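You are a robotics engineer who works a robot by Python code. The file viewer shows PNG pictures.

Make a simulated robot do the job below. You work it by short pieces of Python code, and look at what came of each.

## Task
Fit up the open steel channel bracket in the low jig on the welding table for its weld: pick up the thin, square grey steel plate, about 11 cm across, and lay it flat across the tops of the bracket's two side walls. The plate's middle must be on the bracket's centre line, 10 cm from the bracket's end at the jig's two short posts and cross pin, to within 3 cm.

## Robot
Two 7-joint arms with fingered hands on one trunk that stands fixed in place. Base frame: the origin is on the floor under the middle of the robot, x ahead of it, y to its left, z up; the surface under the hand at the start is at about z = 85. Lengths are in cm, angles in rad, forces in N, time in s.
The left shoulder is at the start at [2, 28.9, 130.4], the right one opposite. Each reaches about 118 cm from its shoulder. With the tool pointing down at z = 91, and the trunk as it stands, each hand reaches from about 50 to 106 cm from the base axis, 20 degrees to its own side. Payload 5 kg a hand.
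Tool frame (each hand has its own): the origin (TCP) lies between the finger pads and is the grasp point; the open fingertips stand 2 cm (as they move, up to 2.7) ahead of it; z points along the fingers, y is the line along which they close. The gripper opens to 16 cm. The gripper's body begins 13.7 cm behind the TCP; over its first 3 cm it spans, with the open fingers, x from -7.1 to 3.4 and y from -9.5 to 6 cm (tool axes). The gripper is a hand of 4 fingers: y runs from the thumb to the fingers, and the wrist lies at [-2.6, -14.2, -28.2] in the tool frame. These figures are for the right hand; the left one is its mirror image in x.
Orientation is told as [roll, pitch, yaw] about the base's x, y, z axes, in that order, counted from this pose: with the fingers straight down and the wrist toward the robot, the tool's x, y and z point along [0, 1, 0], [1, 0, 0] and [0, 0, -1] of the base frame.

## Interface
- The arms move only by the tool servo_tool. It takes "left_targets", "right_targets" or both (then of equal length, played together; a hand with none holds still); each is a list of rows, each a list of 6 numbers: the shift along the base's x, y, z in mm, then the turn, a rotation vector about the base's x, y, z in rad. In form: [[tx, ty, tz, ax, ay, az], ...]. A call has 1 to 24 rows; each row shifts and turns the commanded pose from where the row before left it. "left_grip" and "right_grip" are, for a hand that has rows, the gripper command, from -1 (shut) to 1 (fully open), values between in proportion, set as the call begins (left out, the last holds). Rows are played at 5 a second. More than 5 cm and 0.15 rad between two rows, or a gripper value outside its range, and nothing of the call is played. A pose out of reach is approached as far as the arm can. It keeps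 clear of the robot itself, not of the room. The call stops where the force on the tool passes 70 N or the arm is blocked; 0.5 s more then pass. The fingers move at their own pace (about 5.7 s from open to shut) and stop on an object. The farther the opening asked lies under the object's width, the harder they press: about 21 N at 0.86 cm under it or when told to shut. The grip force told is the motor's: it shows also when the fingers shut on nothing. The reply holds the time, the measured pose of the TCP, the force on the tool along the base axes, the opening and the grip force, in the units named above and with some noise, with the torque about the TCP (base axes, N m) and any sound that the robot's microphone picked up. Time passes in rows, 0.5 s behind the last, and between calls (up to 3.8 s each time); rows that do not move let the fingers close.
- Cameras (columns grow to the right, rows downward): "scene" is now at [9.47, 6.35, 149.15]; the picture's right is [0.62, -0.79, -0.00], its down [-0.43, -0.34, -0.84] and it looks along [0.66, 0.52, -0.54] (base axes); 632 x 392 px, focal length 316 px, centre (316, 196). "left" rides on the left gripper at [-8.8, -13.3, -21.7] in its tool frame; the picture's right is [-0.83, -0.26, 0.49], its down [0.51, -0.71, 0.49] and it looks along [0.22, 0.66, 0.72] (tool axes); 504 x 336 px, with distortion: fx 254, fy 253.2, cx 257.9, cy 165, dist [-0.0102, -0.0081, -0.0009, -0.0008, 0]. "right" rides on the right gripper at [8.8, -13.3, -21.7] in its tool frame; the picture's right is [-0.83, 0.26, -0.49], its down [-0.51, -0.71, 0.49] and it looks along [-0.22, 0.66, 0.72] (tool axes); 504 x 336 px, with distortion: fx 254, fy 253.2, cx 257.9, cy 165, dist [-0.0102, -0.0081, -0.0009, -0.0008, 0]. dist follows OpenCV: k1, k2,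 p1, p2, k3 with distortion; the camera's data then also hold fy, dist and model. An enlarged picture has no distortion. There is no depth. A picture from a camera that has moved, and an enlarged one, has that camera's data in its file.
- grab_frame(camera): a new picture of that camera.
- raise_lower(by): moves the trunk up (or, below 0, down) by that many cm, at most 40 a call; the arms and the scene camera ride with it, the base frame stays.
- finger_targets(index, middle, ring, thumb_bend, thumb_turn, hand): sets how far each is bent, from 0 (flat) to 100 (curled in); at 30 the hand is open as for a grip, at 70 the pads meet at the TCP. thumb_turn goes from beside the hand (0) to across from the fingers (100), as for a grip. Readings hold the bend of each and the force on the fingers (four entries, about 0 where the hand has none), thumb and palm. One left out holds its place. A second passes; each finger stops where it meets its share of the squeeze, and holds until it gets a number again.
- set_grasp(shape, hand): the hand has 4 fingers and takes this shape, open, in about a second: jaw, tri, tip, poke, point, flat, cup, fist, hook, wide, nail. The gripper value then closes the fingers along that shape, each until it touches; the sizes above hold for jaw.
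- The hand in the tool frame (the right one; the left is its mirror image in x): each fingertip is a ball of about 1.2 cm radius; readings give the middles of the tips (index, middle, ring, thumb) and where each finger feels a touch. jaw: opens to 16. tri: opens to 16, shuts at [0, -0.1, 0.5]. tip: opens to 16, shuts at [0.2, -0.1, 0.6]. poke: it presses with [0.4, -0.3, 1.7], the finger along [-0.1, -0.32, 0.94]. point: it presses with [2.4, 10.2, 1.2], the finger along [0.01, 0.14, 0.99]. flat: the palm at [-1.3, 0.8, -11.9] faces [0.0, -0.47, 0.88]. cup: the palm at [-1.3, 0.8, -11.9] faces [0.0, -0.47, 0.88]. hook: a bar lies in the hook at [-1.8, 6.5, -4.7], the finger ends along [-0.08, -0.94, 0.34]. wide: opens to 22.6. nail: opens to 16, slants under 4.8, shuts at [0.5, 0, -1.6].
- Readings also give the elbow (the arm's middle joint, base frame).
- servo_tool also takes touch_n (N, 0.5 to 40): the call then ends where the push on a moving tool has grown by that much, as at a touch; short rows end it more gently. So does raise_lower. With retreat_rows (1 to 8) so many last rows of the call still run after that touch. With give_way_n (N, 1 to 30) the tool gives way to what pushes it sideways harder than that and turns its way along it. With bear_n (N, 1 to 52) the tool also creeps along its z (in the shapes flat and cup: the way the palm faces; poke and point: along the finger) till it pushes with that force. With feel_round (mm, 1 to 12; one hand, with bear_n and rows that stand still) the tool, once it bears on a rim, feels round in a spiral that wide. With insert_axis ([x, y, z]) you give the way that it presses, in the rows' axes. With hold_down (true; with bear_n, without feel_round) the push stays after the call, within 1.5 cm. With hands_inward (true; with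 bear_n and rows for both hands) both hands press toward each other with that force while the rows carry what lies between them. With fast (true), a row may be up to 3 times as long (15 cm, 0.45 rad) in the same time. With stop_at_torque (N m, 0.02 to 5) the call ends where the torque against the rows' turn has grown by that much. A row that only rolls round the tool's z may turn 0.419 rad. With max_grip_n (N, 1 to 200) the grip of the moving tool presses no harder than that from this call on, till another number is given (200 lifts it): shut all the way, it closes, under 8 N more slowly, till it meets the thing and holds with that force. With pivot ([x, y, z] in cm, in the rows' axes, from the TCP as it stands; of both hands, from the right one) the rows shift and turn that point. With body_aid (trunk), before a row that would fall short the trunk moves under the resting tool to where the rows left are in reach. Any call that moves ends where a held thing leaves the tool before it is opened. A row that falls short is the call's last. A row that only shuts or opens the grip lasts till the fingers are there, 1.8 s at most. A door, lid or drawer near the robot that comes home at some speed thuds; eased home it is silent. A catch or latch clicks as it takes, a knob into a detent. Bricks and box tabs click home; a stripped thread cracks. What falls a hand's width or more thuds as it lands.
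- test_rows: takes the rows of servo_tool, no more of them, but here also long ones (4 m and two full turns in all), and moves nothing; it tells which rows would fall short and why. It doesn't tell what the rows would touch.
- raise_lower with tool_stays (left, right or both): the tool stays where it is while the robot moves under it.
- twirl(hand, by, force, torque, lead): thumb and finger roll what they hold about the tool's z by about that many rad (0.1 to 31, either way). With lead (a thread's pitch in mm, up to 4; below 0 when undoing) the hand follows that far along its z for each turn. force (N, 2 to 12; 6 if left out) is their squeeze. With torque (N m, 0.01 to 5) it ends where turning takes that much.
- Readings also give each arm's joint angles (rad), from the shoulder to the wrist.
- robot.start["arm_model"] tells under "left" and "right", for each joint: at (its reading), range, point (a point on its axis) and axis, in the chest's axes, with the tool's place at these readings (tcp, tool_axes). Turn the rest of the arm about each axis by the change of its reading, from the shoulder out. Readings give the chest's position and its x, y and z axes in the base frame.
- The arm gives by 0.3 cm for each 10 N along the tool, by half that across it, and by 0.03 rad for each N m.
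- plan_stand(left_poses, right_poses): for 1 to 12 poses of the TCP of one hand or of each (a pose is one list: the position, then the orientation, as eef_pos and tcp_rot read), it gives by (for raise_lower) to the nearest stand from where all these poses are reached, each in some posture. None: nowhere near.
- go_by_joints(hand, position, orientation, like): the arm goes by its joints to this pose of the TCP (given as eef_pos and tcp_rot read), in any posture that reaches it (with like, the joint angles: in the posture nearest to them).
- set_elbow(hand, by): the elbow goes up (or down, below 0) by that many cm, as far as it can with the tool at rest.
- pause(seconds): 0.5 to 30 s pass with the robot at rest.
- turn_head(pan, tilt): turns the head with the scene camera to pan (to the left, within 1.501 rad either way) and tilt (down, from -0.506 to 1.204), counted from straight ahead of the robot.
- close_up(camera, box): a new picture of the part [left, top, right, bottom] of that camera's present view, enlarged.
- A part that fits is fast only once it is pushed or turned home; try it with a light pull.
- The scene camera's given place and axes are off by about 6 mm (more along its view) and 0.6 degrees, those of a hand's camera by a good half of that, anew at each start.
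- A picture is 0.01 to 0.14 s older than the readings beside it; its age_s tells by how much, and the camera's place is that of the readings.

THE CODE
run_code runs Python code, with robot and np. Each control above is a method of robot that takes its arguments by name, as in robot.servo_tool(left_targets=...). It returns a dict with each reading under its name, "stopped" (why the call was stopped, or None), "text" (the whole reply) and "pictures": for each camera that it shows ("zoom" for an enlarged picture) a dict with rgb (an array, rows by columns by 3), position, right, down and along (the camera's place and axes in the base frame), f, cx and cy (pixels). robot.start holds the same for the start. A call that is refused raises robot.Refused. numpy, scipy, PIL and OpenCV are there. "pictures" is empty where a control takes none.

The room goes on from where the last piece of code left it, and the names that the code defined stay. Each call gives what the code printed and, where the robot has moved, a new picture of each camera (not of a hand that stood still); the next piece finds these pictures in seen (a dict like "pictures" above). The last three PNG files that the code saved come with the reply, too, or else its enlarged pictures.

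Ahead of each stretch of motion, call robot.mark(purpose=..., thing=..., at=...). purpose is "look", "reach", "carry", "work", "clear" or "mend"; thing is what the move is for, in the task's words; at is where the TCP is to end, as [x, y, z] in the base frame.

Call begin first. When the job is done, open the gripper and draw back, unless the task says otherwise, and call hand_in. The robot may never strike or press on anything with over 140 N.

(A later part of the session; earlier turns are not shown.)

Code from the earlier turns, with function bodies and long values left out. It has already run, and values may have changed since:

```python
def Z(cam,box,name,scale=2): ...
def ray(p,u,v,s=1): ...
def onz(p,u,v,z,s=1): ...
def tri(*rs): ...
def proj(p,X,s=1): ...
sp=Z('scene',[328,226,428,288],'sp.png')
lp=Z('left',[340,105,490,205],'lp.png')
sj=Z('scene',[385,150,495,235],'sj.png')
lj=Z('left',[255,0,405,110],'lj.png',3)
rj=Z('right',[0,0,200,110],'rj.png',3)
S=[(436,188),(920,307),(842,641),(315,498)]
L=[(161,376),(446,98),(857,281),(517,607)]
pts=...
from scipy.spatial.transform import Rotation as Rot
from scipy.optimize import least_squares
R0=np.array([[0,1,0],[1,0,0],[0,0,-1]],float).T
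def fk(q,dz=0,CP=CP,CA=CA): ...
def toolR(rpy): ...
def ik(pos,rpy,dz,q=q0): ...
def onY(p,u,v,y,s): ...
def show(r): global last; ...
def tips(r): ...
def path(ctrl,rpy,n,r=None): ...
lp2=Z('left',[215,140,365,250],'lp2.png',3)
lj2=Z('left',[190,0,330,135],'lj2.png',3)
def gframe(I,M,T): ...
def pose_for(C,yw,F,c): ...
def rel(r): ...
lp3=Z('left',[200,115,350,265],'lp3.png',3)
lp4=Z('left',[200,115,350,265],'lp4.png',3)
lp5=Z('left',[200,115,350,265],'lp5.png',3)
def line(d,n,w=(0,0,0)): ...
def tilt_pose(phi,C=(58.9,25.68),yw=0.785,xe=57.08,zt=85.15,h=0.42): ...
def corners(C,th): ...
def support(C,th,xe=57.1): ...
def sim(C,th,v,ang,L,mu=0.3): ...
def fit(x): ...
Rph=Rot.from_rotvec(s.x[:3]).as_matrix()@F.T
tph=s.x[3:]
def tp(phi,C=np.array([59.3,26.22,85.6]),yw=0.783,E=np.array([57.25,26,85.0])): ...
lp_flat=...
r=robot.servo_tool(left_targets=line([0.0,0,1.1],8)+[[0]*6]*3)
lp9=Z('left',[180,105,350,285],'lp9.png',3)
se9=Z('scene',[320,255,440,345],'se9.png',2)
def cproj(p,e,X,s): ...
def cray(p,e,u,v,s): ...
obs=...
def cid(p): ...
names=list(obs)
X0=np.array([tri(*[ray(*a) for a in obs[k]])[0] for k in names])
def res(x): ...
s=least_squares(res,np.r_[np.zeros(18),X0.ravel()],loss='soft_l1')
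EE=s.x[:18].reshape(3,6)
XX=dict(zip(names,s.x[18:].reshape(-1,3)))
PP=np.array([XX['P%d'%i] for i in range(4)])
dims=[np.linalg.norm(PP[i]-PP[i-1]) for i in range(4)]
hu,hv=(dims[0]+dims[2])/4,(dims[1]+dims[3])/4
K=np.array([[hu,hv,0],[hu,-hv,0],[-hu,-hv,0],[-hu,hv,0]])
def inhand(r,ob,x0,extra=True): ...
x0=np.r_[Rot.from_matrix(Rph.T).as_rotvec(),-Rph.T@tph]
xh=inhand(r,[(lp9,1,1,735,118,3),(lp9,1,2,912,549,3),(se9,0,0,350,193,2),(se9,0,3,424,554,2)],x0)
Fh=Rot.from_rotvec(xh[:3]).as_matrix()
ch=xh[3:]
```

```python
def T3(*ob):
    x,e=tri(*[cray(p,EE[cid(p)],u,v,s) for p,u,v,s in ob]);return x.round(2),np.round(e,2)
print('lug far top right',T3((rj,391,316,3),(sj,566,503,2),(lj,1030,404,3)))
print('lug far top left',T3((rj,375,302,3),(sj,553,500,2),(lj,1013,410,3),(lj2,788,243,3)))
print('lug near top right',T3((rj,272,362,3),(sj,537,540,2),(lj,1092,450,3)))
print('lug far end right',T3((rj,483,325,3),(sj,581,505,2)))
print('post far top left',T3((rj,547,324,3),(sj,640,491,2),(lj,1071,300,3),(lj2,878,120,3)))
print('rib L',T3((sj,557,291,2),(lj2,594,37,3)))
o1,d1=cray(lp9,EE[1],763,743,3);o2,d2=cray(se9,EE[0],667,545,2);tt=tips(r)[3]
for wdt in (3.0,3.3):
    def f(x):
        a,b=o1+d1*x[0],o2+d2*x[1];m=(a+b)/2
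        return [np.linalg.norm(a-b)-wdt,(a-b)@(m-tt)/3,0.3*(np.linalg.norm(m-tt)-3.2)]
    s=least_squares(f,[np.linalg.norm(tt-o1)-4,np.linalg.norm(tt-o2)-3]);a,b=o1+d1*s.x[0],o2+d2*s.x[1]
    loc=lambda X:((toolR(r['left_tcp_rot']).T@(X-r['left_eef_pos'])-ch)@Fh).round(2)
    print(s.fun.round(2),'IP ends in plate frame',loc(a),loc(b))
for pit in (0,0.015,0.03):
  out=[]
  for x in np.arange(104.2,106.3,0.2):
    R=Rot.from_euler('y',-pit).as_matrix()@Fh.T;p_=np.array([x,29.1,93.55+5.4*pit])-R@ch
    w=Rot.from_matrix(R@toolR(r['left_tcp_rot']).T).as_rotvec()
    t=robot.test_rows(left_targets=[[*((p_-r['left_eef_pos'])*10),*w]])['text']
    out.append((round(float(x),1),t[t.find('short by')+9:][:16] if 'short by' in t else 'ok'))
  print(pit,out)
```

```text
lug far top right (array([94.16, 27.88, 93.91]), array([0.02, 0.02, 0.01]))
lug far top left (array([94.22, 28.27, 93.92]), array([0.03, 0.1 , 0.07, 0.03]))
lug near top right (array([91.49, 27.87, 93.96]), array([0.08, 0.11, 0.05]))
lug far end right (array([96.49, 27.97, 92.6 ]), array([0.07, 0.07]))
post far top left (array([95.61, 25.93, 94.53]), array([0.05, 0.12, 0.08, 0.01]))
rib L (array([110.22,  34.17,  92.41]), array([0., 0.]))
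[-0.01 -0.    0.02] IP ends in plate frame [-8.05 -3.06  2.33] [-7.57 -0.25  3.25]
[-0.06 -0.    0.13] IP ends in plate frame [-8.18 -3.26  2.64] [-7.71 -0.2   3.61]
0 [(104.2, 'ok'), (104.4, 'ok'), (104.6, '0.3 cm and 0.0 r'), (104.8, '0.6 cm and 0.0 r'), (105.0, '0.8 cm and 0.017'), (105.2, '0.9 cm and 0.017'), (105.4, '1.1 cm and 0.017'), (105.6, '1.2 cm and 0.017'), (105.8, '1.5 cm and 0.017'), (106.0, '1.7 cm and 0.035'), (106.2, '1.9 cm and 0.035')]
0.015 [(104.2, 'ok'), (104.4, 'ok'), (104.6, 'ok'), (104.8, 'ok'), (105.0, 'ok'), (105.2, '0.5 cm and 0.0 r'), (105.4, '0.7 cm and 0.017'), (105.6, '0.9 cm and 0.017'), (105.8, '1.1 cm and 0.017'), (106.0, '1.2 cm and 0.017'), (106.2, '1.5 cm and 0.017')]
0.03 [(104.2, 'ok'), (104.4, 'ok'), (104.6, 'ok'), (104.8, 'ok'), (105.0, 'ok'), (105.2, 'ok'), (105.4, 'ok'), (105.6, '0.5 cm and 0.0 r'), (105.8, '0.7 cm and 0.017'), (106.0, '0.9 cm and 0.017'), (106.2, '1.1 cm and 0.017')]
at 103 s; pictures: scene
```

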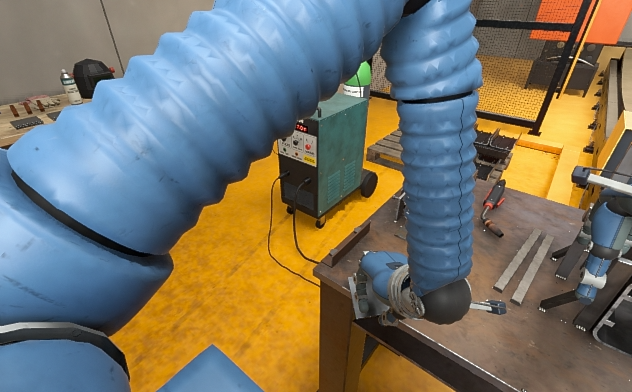

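```python
def place_pose(C,pit=0.0,yw=0.0,rl=0.0):
    R=Rot.from_euler('xyz',[rl,-pit,yw]).as_matrix()@Fh.T
    return np.array(C)-R@ch,Rot.from_matrix(R@R0.T).as_euler('xyz')
p1,o1_=place_pose([80,28.6,98.6],0.03)
s0=np.array(r['left_eef_pos'])
rows=path([s0+[0,0,7],s0+[4,1,8],p1-[8,1,0.5],p1],o1_,22)
p2,o2_=place_pose([105.2,29.12,96.2],0.03)
st={'left_eef_pos':p1.tolist(),'left_tcp_rot':o1_.tolist()}
print(np.cumsum(rows,0)[:10,:3].round(1).tolist())
t=robot.test_rows(left_targets=rows+[[*((p2-p1)*10),0,0,0]])['text'];print(t)
if t.startswith('every'):
    robot.mark(purpose='carry',thing='square grey steel plate',at=(p2-[0,0,2.5]).tolist())
    r=robot.servo_tool(left_targets=rows);show(r)
    lpA=Z('left',[180,105,350,285],'lpA.png',3)
    ljA=Z('left',[190,30,360,170],'ljA.png',3)
```

```text
[[0.0, 0.0, 1.3], [0.1, 0.0, 5.1], [0.4, 0.1, 11.4], [1.5, 0.4, 20.0], [3.8, 1.0, 30.6], [8.3, 2.2, 42.4], [15.8, 4.4, 54.6], [26.4, 7.4, 65.9], [39.5, 11.1, 76.1], [54.1, 15.2, 84.9]]
every row is in reach
left fingertips at the last pose, as now bent (base frame): [[111.9, 27.3, 95.7], [111.6, 30.6, 95.6], [101.0, 32.6, 97.6], [98.5, 28.3, 95.6]]
stopped None
clock 107.6
left_eef_pos [75.57, 27.53, 98.42]
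left_tcp_rot [0.22, 0.049, 0.056]
left_force [0.2, 0.0, -6.0]
left_torque [-0.07, 0.28, 0.0]
left_grip_width 12.03
left_finger_force 14.9
left_bend [22.0, 24.0, 72.0, 68.0, 100.0]
left_finger forces [5.1, 9.5, 0.3, 0.0, 14.9, 0.1]
left_fingertips [[-1.25, 11.29, -0.44], [2.02, 11.03, 0.37], [4.76, 0.5, -0.52], [0.32, -2.21, 0.56]]
left_joint angles [2.349, 0.077, 0.202, 1.763, 1.506, 0.419, -1.635]
tips base [[86.91, 26.85, 98.02], [86.46, 30.2, 97.96], [75.89, 32.09, 99.94], [73.32, 27.84, 98.05]]
  + left_touch [[-1.34, 9.9, -1.12], [2.05, 10.04, 0.25], None, [0.27, -1.22, 0.52]]
  + left joints allow a turn about the tool's z of [0.698, -2.269]
at 108 s; pictures: scene, left, lpA.png, ljA.png
```

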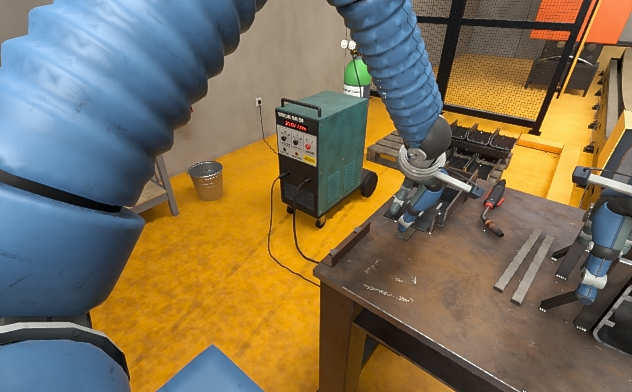

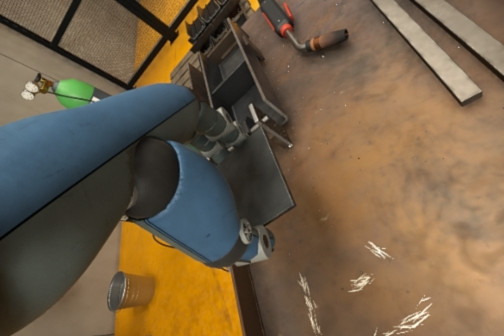

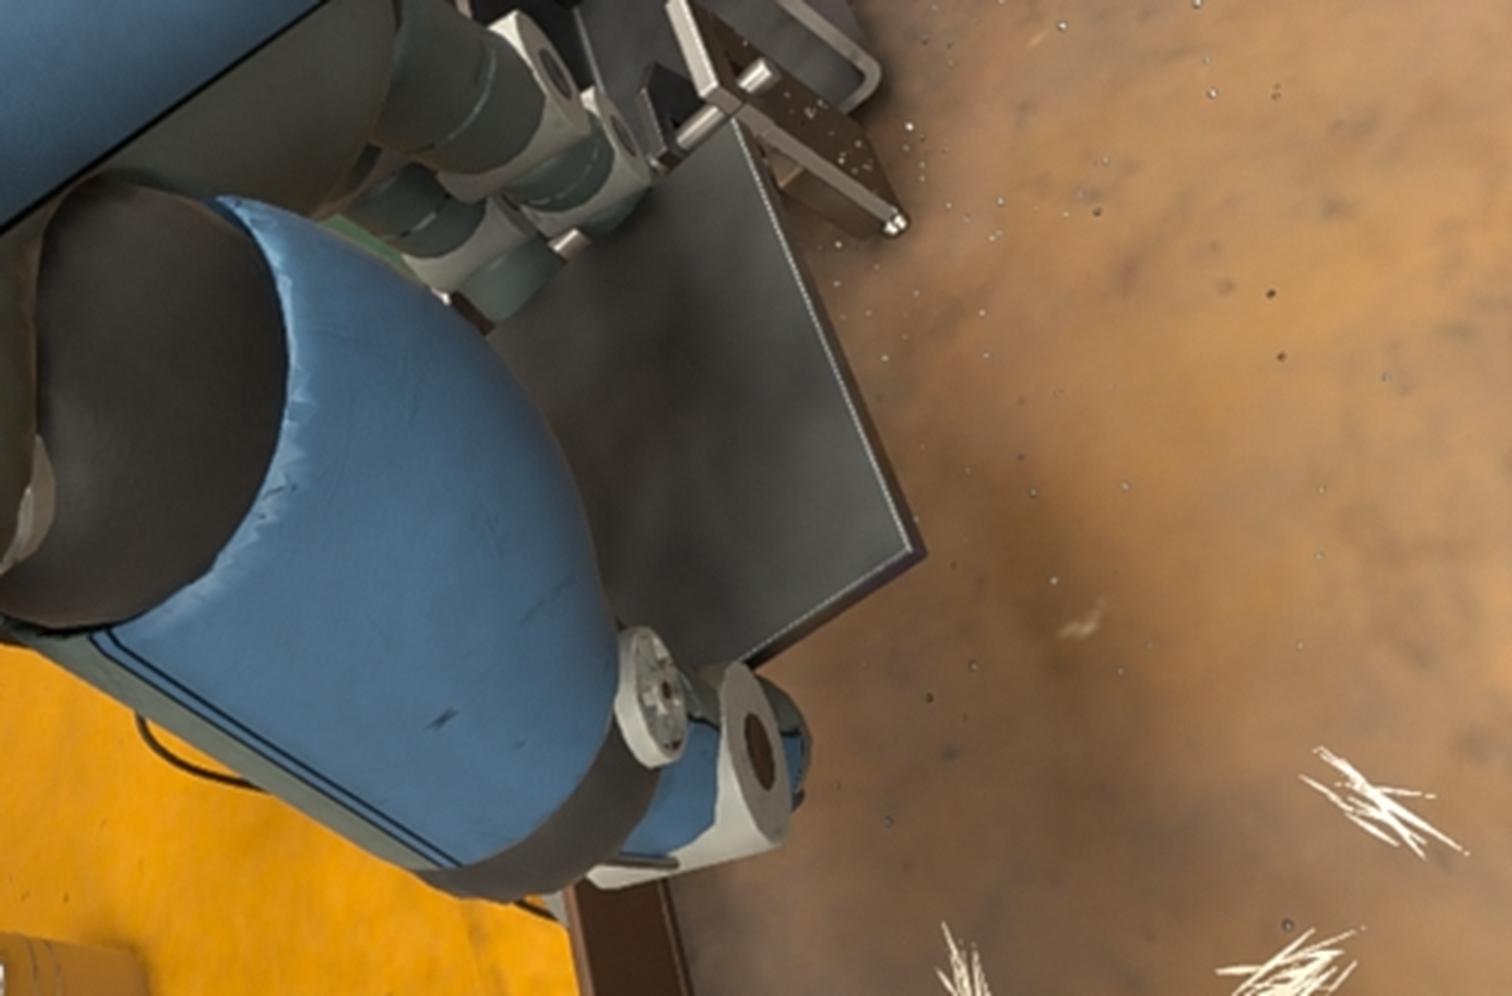

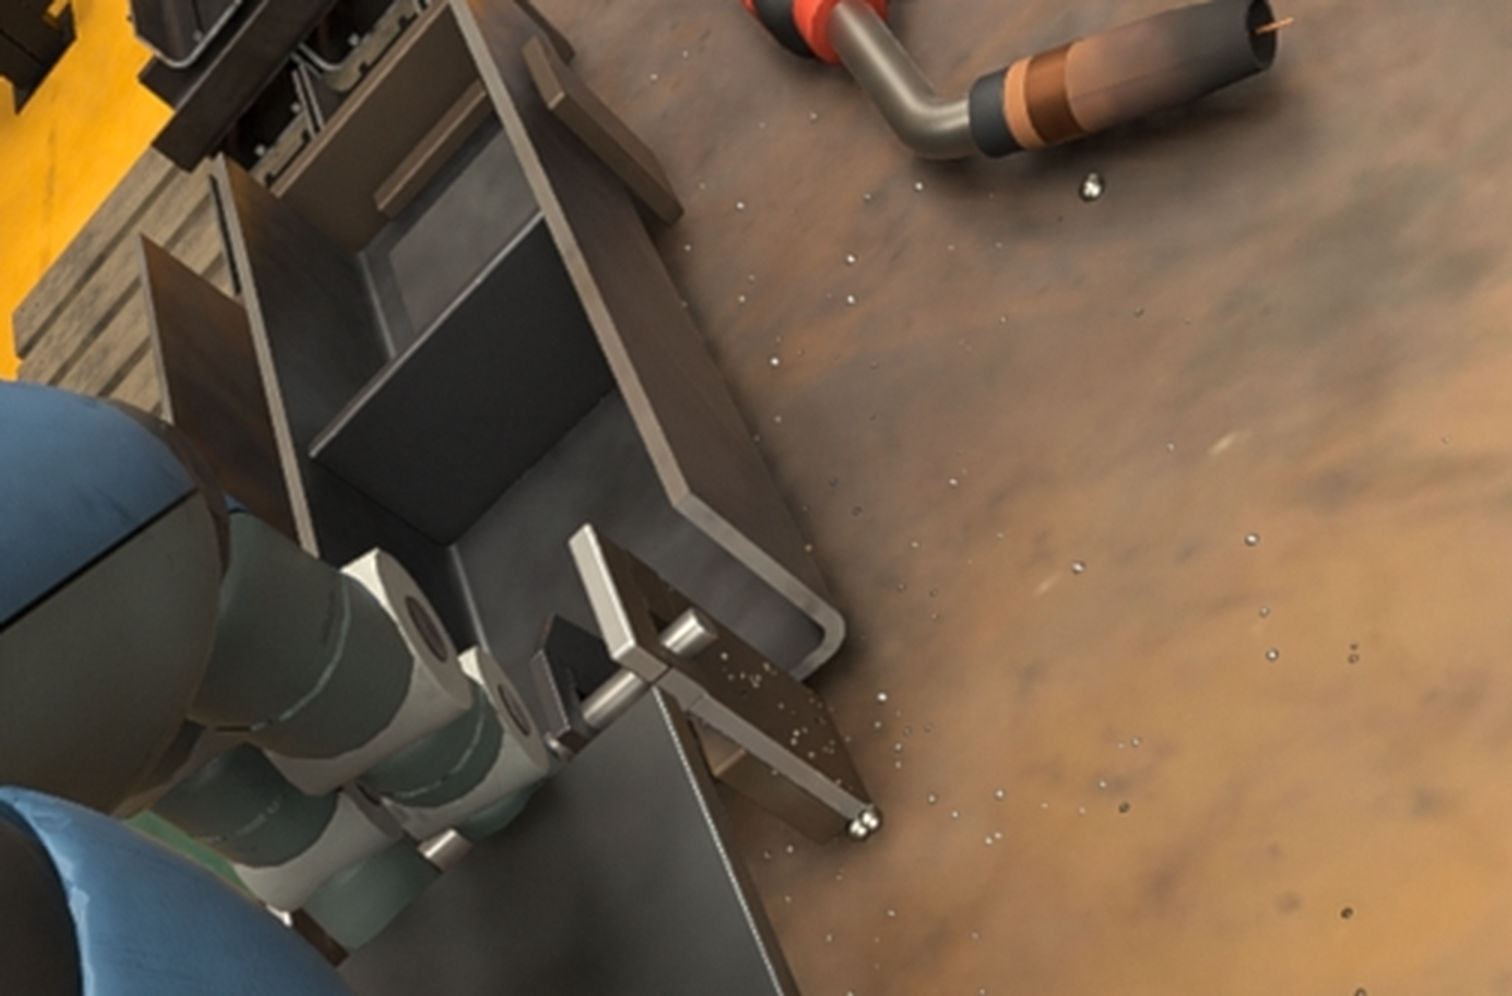

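```python
def conz(p,ci,u,v,z,s):
    o,d=cray(p,EE[ci],u,v,s);return o+d*(z-o[2])/d[2]
for n,u,v in [('R outer near',691,491),('R inner near',673,505),('R outer',545,170),('R inner',530,180),('L inner',318,552),('L outer',303,548),('L far',218,157)]: print(n,conz(ljA,1,u,v,92.95,3).round(2))
print('rib',T3((sj,557,291,2),(ljA,311,453,3),(lj2,594,37,3)))
s0=np.array(r['left_eef_pos'])
u=(1-np.cos(np.linspace(0,np.pi,18)))/2;X=np.r_[s0+u[:,None]*(np.r_[p2[:2],s0[2]]-s0),np.tile(np.r_[p2[:2],s0[2]],(4,1))]
uz=np.r_[np.zeros(13),(1-np.cos(np.linspace(0,np.pi,9)))/2];X[:,2]+=uz*(p2[2]-s0[2])
rows=np.c_[np.diff(X,axis=0)*10,np.zeros((21,3))].tolist()+[[0]*6]*2
t=robot.test_rows(left_targets=rows)['text'];print(t)
if t.startswith('every'):
    r=robot.servo_tool(left_targets=rows);show(r)
    lpB=Z('left',[180,85,350,285],'lpB.png',3)
    seB=Z('scene',[400,150,490,220],'seB.png',2)
    rjB=Z('right',[0,0,150,90],'rjB.png',3)
```

```text
R outer near [96.22 23.19 92.95]
R inner near [96.29 23.73 92.95]
R outer [111.1   23.17  92.95]
R inner [111.33  23.7   92.95]
L inner [105.6   34.2   92.95]
L outer [106.32  34.7   92.95]
L far [129.03  34.42  92.95]
rib (array([111.84,  34.59,  91.66]), array([0.14, 0.1 , 0.07]))
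every row is in reach
left fingertips at the last pose, as now bent (base frame): [[111.8, 27.2, 95.8], [111.5, 30.5, 95.7], [100.9, 32.5, 97.7], [98.4, 28.2, 95.8]]
stopped None
clock 112.3
left_eef_pos [100.7, 28.03, 96.14]
left_tcp_rot [0.219, 0.054, 0.05]
left_force [0.9, 0.0, -5.7]
left_torque [-0.09, 0.24, 0.0]
left_grip_width 12.03
left_finger_force 15.1
left_bend [22.0, 24.0, 72.0, 68.0, 100.0]
left_finger forces [5.2, 9.5, 0.3, 0.1, 14.7, 0.0]
left_fingertips [[-1.25, 11.29, -0.44], [2.02, 11.03, 0.37], [4.76, 0.5, -0.52], [0.32, -2.21, 0.56]]
left_joint angles [1.717, 0.073, 0.606, 0.494, 2.056, 0.808, -2.726]
tips base [[112.03, 27.28, 95.69], [111.6, 30.63, 95.62], [101.06, 32.59, 97.65], [98.45, 28.35, 95.78]]
  + left_mean force [-0.12, -0.23, -6.36]
  + left_touch [[-1.3, 9.79, -1.02], [2.06, 10.0, 0.29], [3.99, 0.05, 0.74], [0.19, -1.1, 0.59]]
  + right_mean force [0.41, -0.17, -0.23]
  + left joints allow a turn about the tool's z of [0.0, -0.175]
at 112 s; pictures: scene, left, lpB.png, seB.png, rjB.png
```

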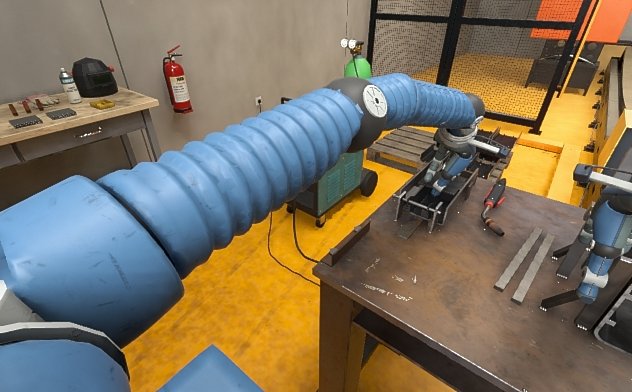

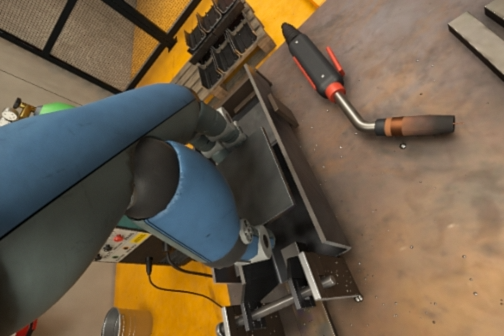

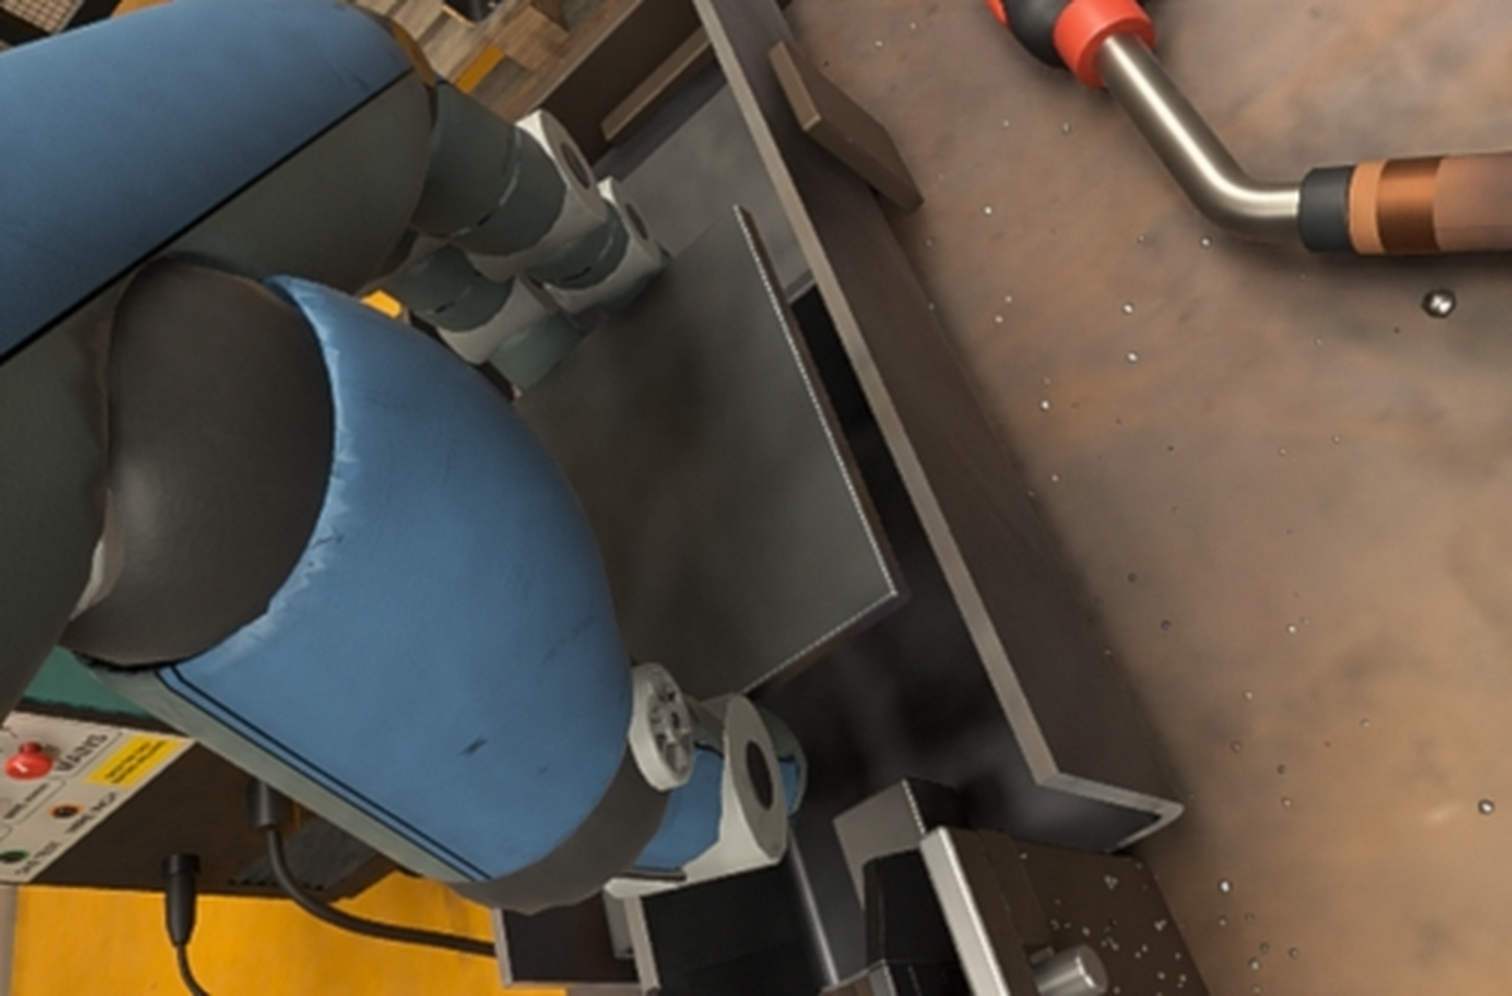

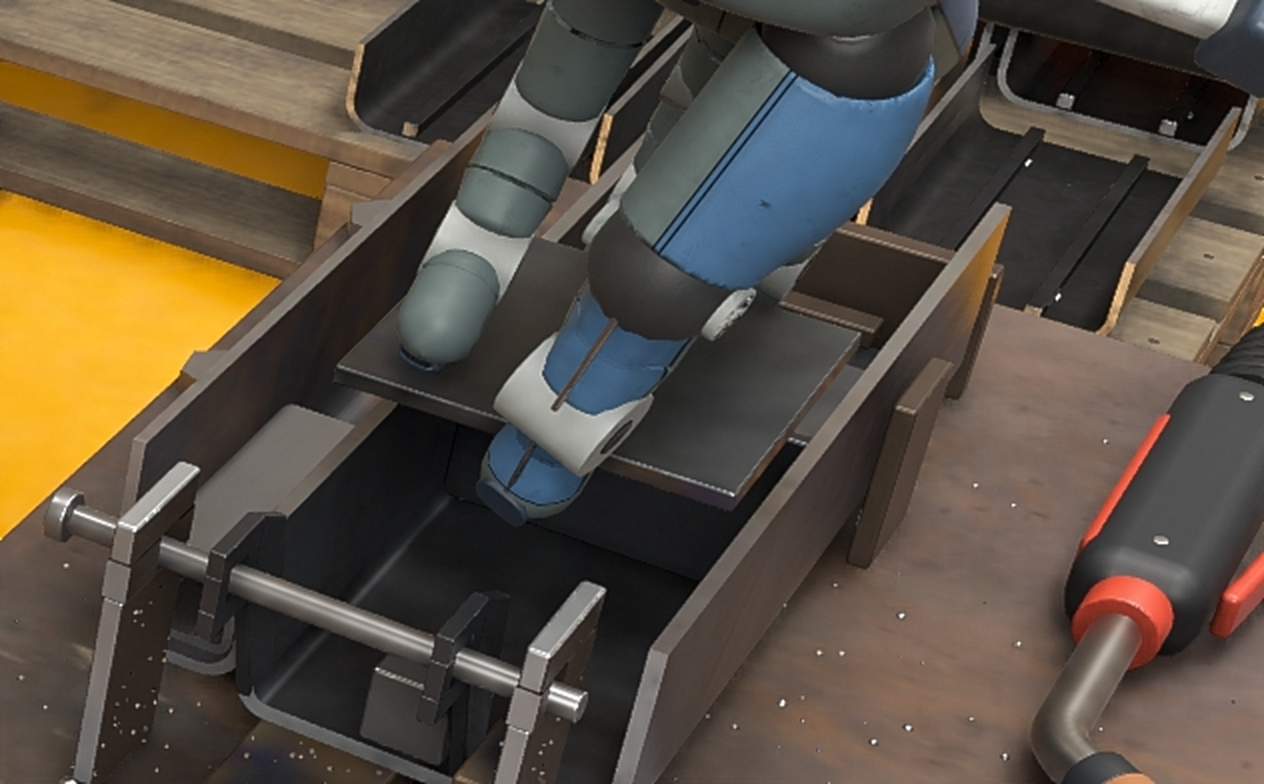

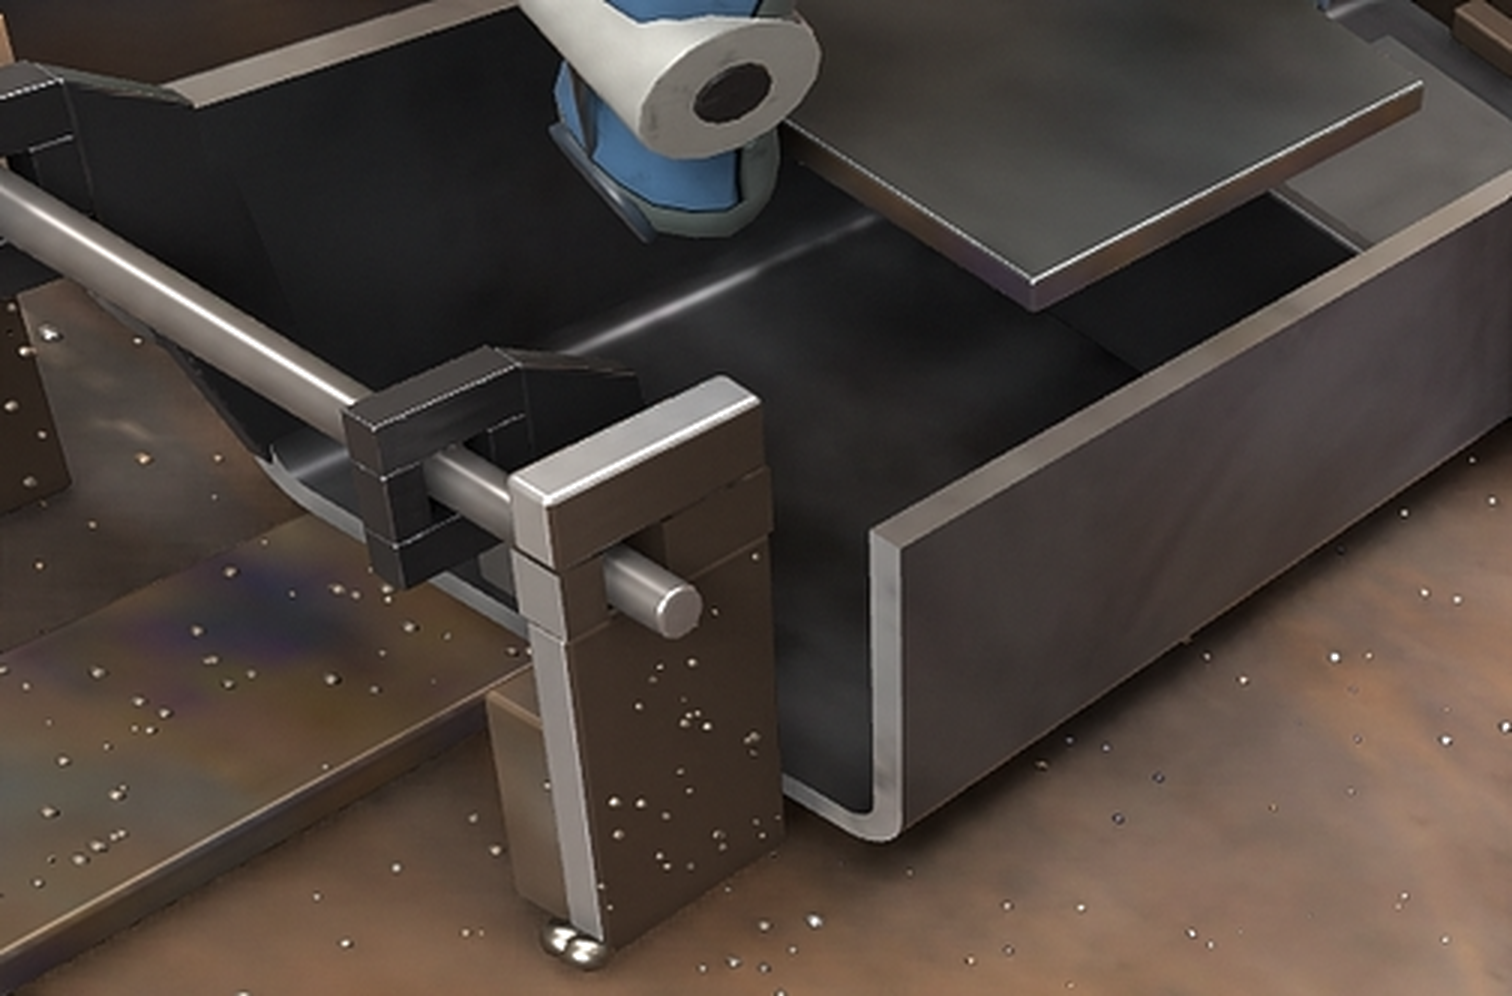

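```python
LM={'RO':np.array([96.04,23.42,92.95]),'RI':np.array([96.04,23.92,92.95]),'RF':np.array([128.7,23.42,92.95]),'PN':XX['Rpost top near-right'],'PF':np.array([95.61,25.93,94.53]),'SP':XX['spatter'],'LI':XX['Lwall near inner top'],'RB':XX['Rpost bead']}
def solve(views,C0=(105.2,29.1,96.2),fix=None):
    ks=list(LM);n=len(views)
    def f(x):
        W=x[3:6]+K@Rot.from_euler('xyz',x[:3]).as_matrix().T;o=[]
        D=x[6+6*n:].reshape(-1,3);X={k:LM[k]+D[i] for i,k in enumerate(ks)}
        for j,(p,ci,s,ob,lines) in enumerate(views):
            de=x[6+6*j:12+6*j];e=EE[ci]+de;o+=list(de[:3]/0.004)+list(de[3:]/0.25)
            for k,u,v in ob:
                uv,m=cproj(p,e,W[k] if isinstance(k,int) else X[k],s);o+=list((uv-[u,v])*m/0.05)
            for u,v in lines:
                oo,d=cray(p,e,u,v,s);nn=np.cross(X['RF']-X['RO'],d);o.append(nn@(oo-X['RO'])/np.linalg.norm(nn)/0.05)
        for i,k in enumerate(ks): o+=list(D[i]/(0.02 if k=='RO' else np.array([0.5,0.3,0.03]) if k=='RF' else 0.15))
        return o
    s=least_squares(f,np.r_[0,0,0,C0,np.zeros(6*n+3*len(ks))],loss='soft_l1');x=s.x
    D=x[6+6*n:].reshape(-1,3);dr=LM['RF']+D[2]-LM['RO']-D[0]
    print('rms',np.sqrt(np.mean(s.fun**2)).round(2),'rpy',x[:3].round(3),'C',x[3:6].round(2),'bracket yaw',round(dr[1]/dr[0],4),'LI',(LM['LI']+D[6]).round(2),'RI',(LM['RI']+D[1]).round(2))
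    print((x[3:6]+K@Rot.from_euler('xyz',x[:3]).as_matrix().T).round(2));return x[:6]
xp=solve([(lpB,1,3,[(1,737,203),(2,896,593),('RO',1058,770),('RI',1038,784),('PF',920,840),('SP',1438,302)],[(715,0),(808,215),(912,450)]),
 (seB,0,2,[(1,861,335),(2,734,496),(3,335,366),('RO',668,654),('RI',650,649),('RF',1011,207),('PN',548,657),('PF',584,581),('LI',287,516)],[]),
 (rjB,2,3,[(1,1423,83),(2,1033,283),('RO',903,548),('RI',871,528),('PN',550,503),('PF',725,375),('LI',194,108),('RB',575,945)],[(1510,200)])])
for dx in (0.2,0.5,0.8,1.2):
    print(dx,robot.test_rows(left_targets=[[dx*10,0,-25,0,0,0]])['text'].split('\n')[0][:110])
```

```text
rms 0.35 rpy [-0.01  -0.011 -0.001] C [104.67  29.2   96.44] bracket yaw -0.0002 LI [95.99 34.35 92.99] RI [95.99 23.9  92.97]
[[110.14  34.87  96.44]
 [110.12  23.51  96.55]
 [ 99.2   23.53  96.44]
 [ 99.22  34.89  96.32]]
0.2 every row is in reach
0.5 left hand would fall short: row 1 (row 1: the arm is stretched; short by 1.3 cm and 0.0 rad; the last pose is 
0.8 left hand would fall short: row 1 (row 1: the arm is stretched; short by 1.7 cm and 0.0 rad; no clear posture 
1.2 left hand would fall short: row 1 (row 1: the arm is stretched; short by 2.3 cm and 0.0 rad; no clear posture
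at 112 s; pictures: scene
```

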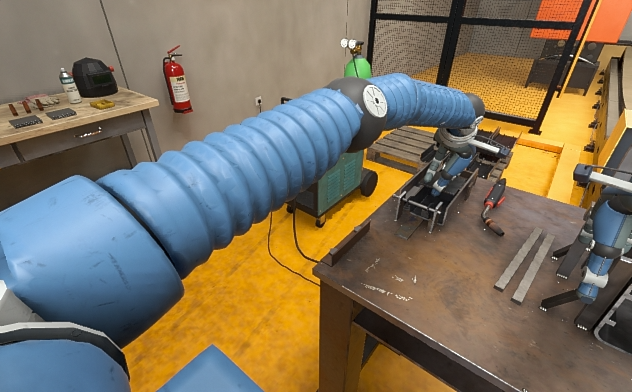

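```python
A=[];b=[]
for p,ci,s,(u,v),(ur,vr) in [(lpB,1,3,(800,291),(1058,770)),(seB,0,2,(797,440),(668,654)),(rjB,2,3,(1312,217),(903,548)),(ljA,1,3,(530,226),(691,491))]:
    o,d=cray(p,EE[ci],ur,vr,s);off=LM['RO']-(o+d*(d@(LM['RO']-o)))
    o,d=cray(p,EE[ci],u,v,s);o=o+off;n=np.array([d[2],-d[0]]);n/=np.linalg.norm(n);A.append(n);b.append(n@o[[0,2]])
print('rib top x,z',np.linalg.lstsq(np.array(A),np.array(b),rcond=None)[:2])
rows=line([0.72,-0.08,-2.2],9,[0.006,-0.025,0])+[[0]*6]*2
t=robot.test_rows(left_targets=rows+[[0,0,-8,0,0,0]])['text'];print(t)
if t.startswith('every'):
    r=robot.servo_tool(left_targets=rows,touch_n=2.5);show(r)
    lpB=Z('left',[180,85,350,285],'lpB.png',3)
    seB=Z('scene',[400,150,490,220],'seB.png',2)
    rjB=Z('right',[0,0,150,90],'rjB.png',3)
```

```text
rib top x,z (array([110.74454564,  92.19382611]), array([0.00073281]))
every row is in reach
left fingertips at the last pose, as now bent (base frame): [[112.6, 27.1, 93.1], [112.2, 30.4, 93.0], [101.6, 32.4, 94.7], [99.1, 28.1, 92.7]]
stopped None
clock 115.1
left_eef_pos [101.29, 27.97, 93.88]
left_tcp_rot [0.223, 0.04, 0.051]
left_force [0.0, -0.6, -5.3]
left_torque [-0.03, 0.27, 0.01]
left_grip_width 12.03
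left_finger_force 14.5
left_bend [22.0, 24.0, 72.0, 68.0, 100.0]
left_finger forces [5.1, 9.5, 0.3, 0.0, 14.7, 0.1]
left_fingertips [[-1.25, 11.29, -0.44], [2.02, 11.03, 0.37], [4.76, 0.5, -0.52], [0.32, -2.21, 0.56]]
left_joint angles [1.662, 0.052, 0.611, 0.426, 2.047, 0.794, -2.737]
tips base [[112.63, 27.23, 93.58], [112.2, 30.58, 93.52], [101.62, 32.52, 95.42], [99.04, 28.29, 93.49]]
  + left_mean force [0.03, 0.2, -6.08]
  + left_touch [[-1.23, 9.85, -1.17], [2.06, 9.96, 0.35], [4.05, 0.11, 0.77], [0.31, -1.07, 0.51]]
  + right_mean force [-0.04, 0.0, -0.16]
  + left joints allow a turn about the tool's z of [0.0, 0.0]
at 115 s; pictures: scene, left, lpB.png, seB.png, rjB.png
```

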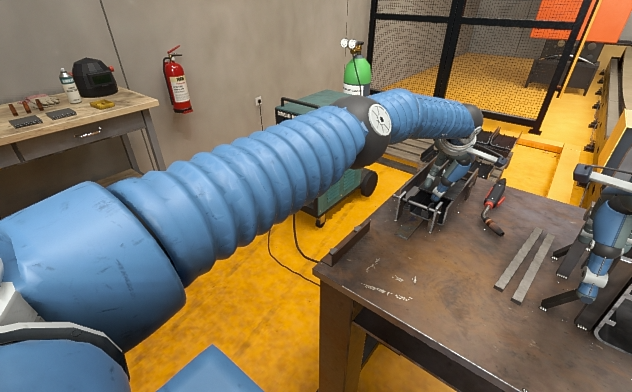

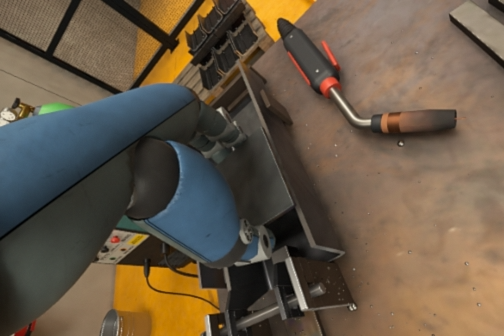

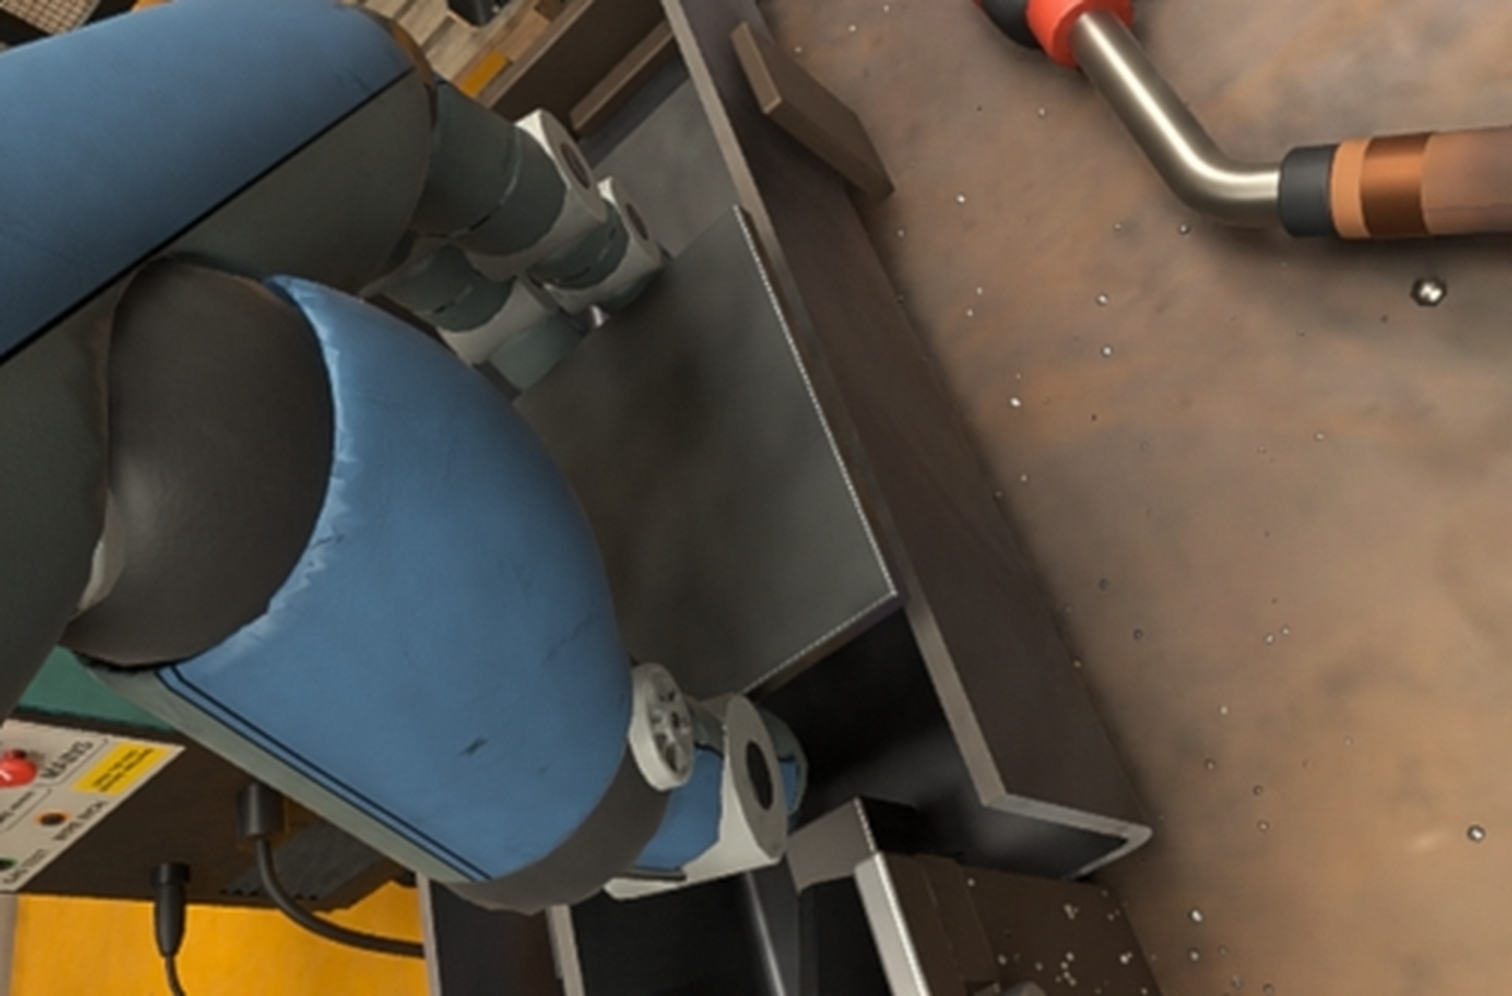

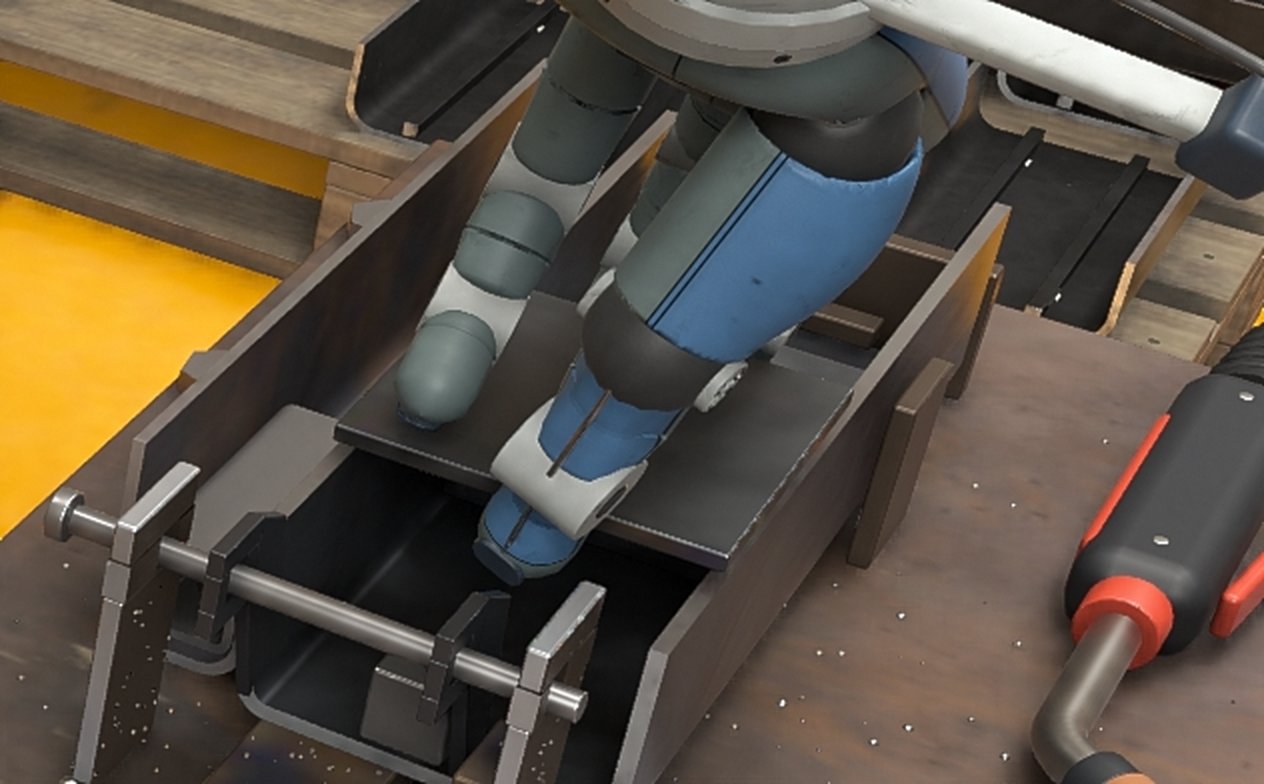

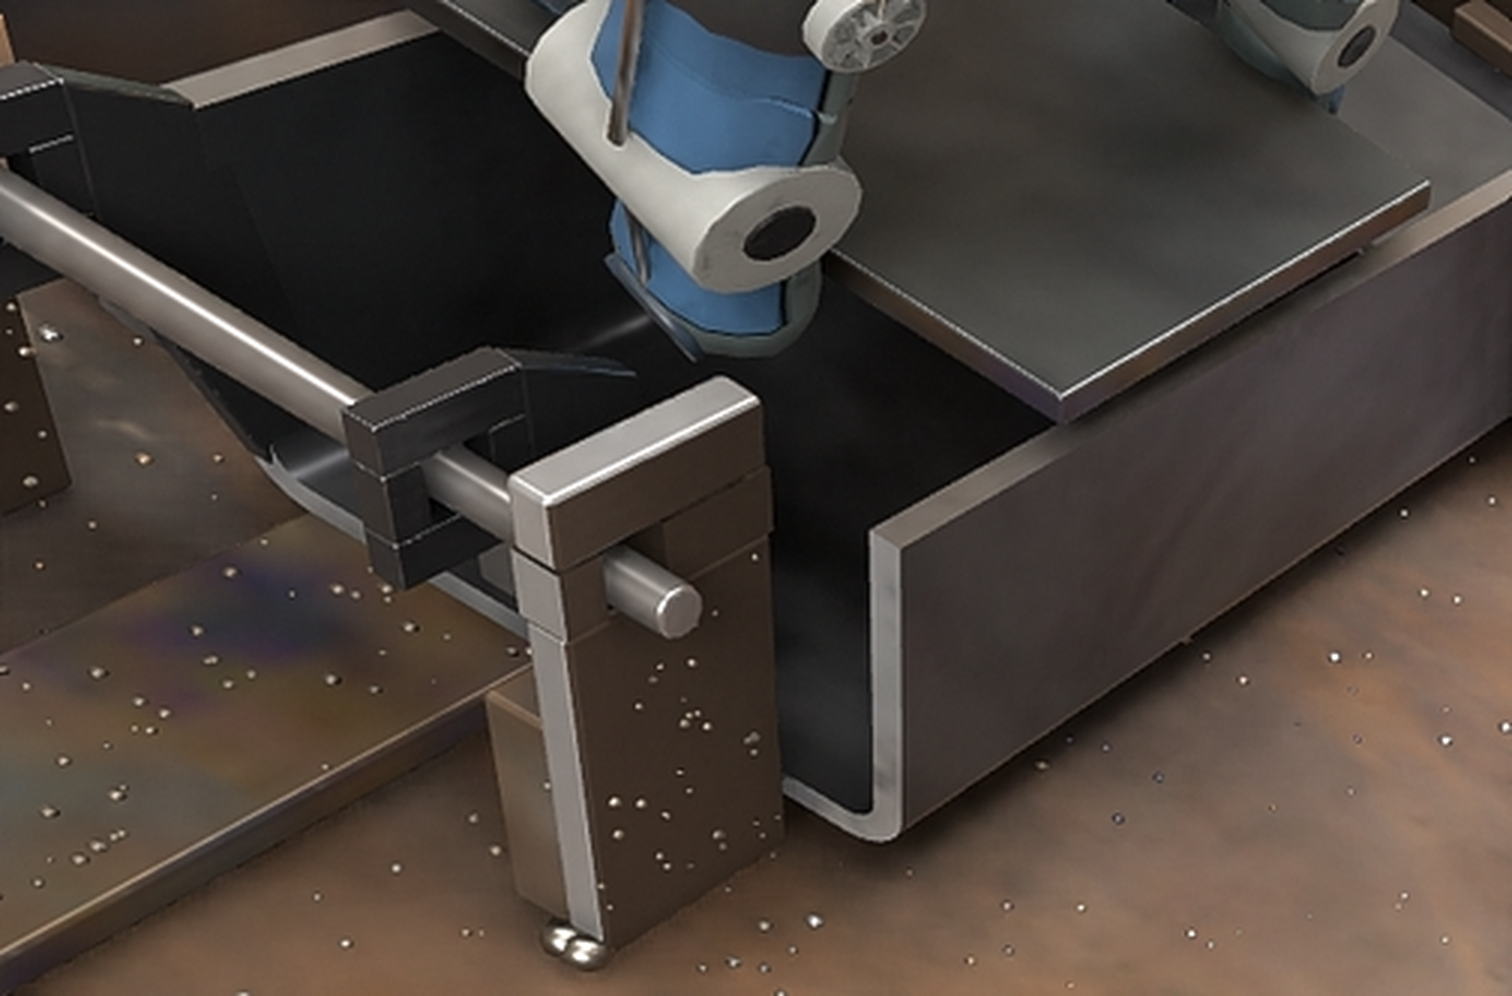

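```python
SEL=[('RO',668,654),('RI',650,649),('RF',1011,207),('PN',548,657),('PF',584,581),('LI',287,516)]
RJL=[('RO',903,548),('RI',871,528),('PN',550,503),('PF',725,375),('LI',194,108),('RB',575,945)]
xp=solve([(lpB,1,3,[(1,737,203),(2,896,593),('RO',1006,793),('RI',985,806),('PF',856,866),('SP',1428,291)],[(682,0),(740,160)]),
 (seB,0,2,[(1,853,390),(2,728,557),(3,334,425)]+SEL,[]),
 (rjB,2,3,[(1,1431,183),(2,1062,395)]+RJL,[(1510,200)])])
dy=29.12-xp[4]
if abs(dy)<0.25:
    rows=[[0,dy*10/3,-1,0,0,0]]*3+[[0,0,-0.8,0,0,0]]*9
    r=robot.servo_tool(left_targets=rows,touch_n=5);show(r)
    lpB=Z('left',[180,85,350,285],'lpB.png',3)
    seB=Z('scene',[400,150,490,220],'seB.png',2)
    rjB=Z('right',[0,0,150,90],'rjB.png',3)
```

```text
rms 0.41 rpy [-0.01  -0.02   0.001] C [105.28  29.07  94.25] bracket yaw 0.0008 LI [95.99 34.34 92.99] RI [96.   23.9  92.96]
[[110.73  34.76  94.3 ]
 [110.74  23.4   94.42]
 [ 99.82  23.39  94.2 ]
 [ 99.81  34.75  94.08]]
stopped None
clock 118.9
left_eef_pos [101.17, 27.94, 93.35]
left_tcp_rot [0.231, 0.029, 0.048]
left_force [0.8, -0.2, -0.9]
left_torque [0.01, 0.04, -0.03]
left_grip_width 12.03
left_finger_force 15.9
left_bend [22.0, 24.0, 72.0, 68.0, 100.0]
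left_finger forces [5.7, 10.6, 0.9, 0.1, 14.5, 0.0]
left_fingertips [[-1.25, 11.29, -0.44], [2.02, 11.03, 0.37], [4.76, 0.5, -0.52], [0.3, -2.23, 0.44]]
left_joint angles [1.705, -0.021, 0.204, 0.478, 2.473, 0.681, -2.779]
tips base [[112.51, 27.17, 93.16], [112.09, 30.52, 93.13], [101.5, 32.48, 94.93], [98.91, 28.22, 93.06]]
  + left_touch [[-1.26, 9.94, -1.06], [2.02, 10.13, 0.49], [3.97, 0.18, 0.64], [0.24, -1.05, 0.47]]
  + left joints allow a turn about the tool's z of [0.0, 0.0]
at 119 s; pictures: scene, left, lpB.png, seB.png, rjB.png
```

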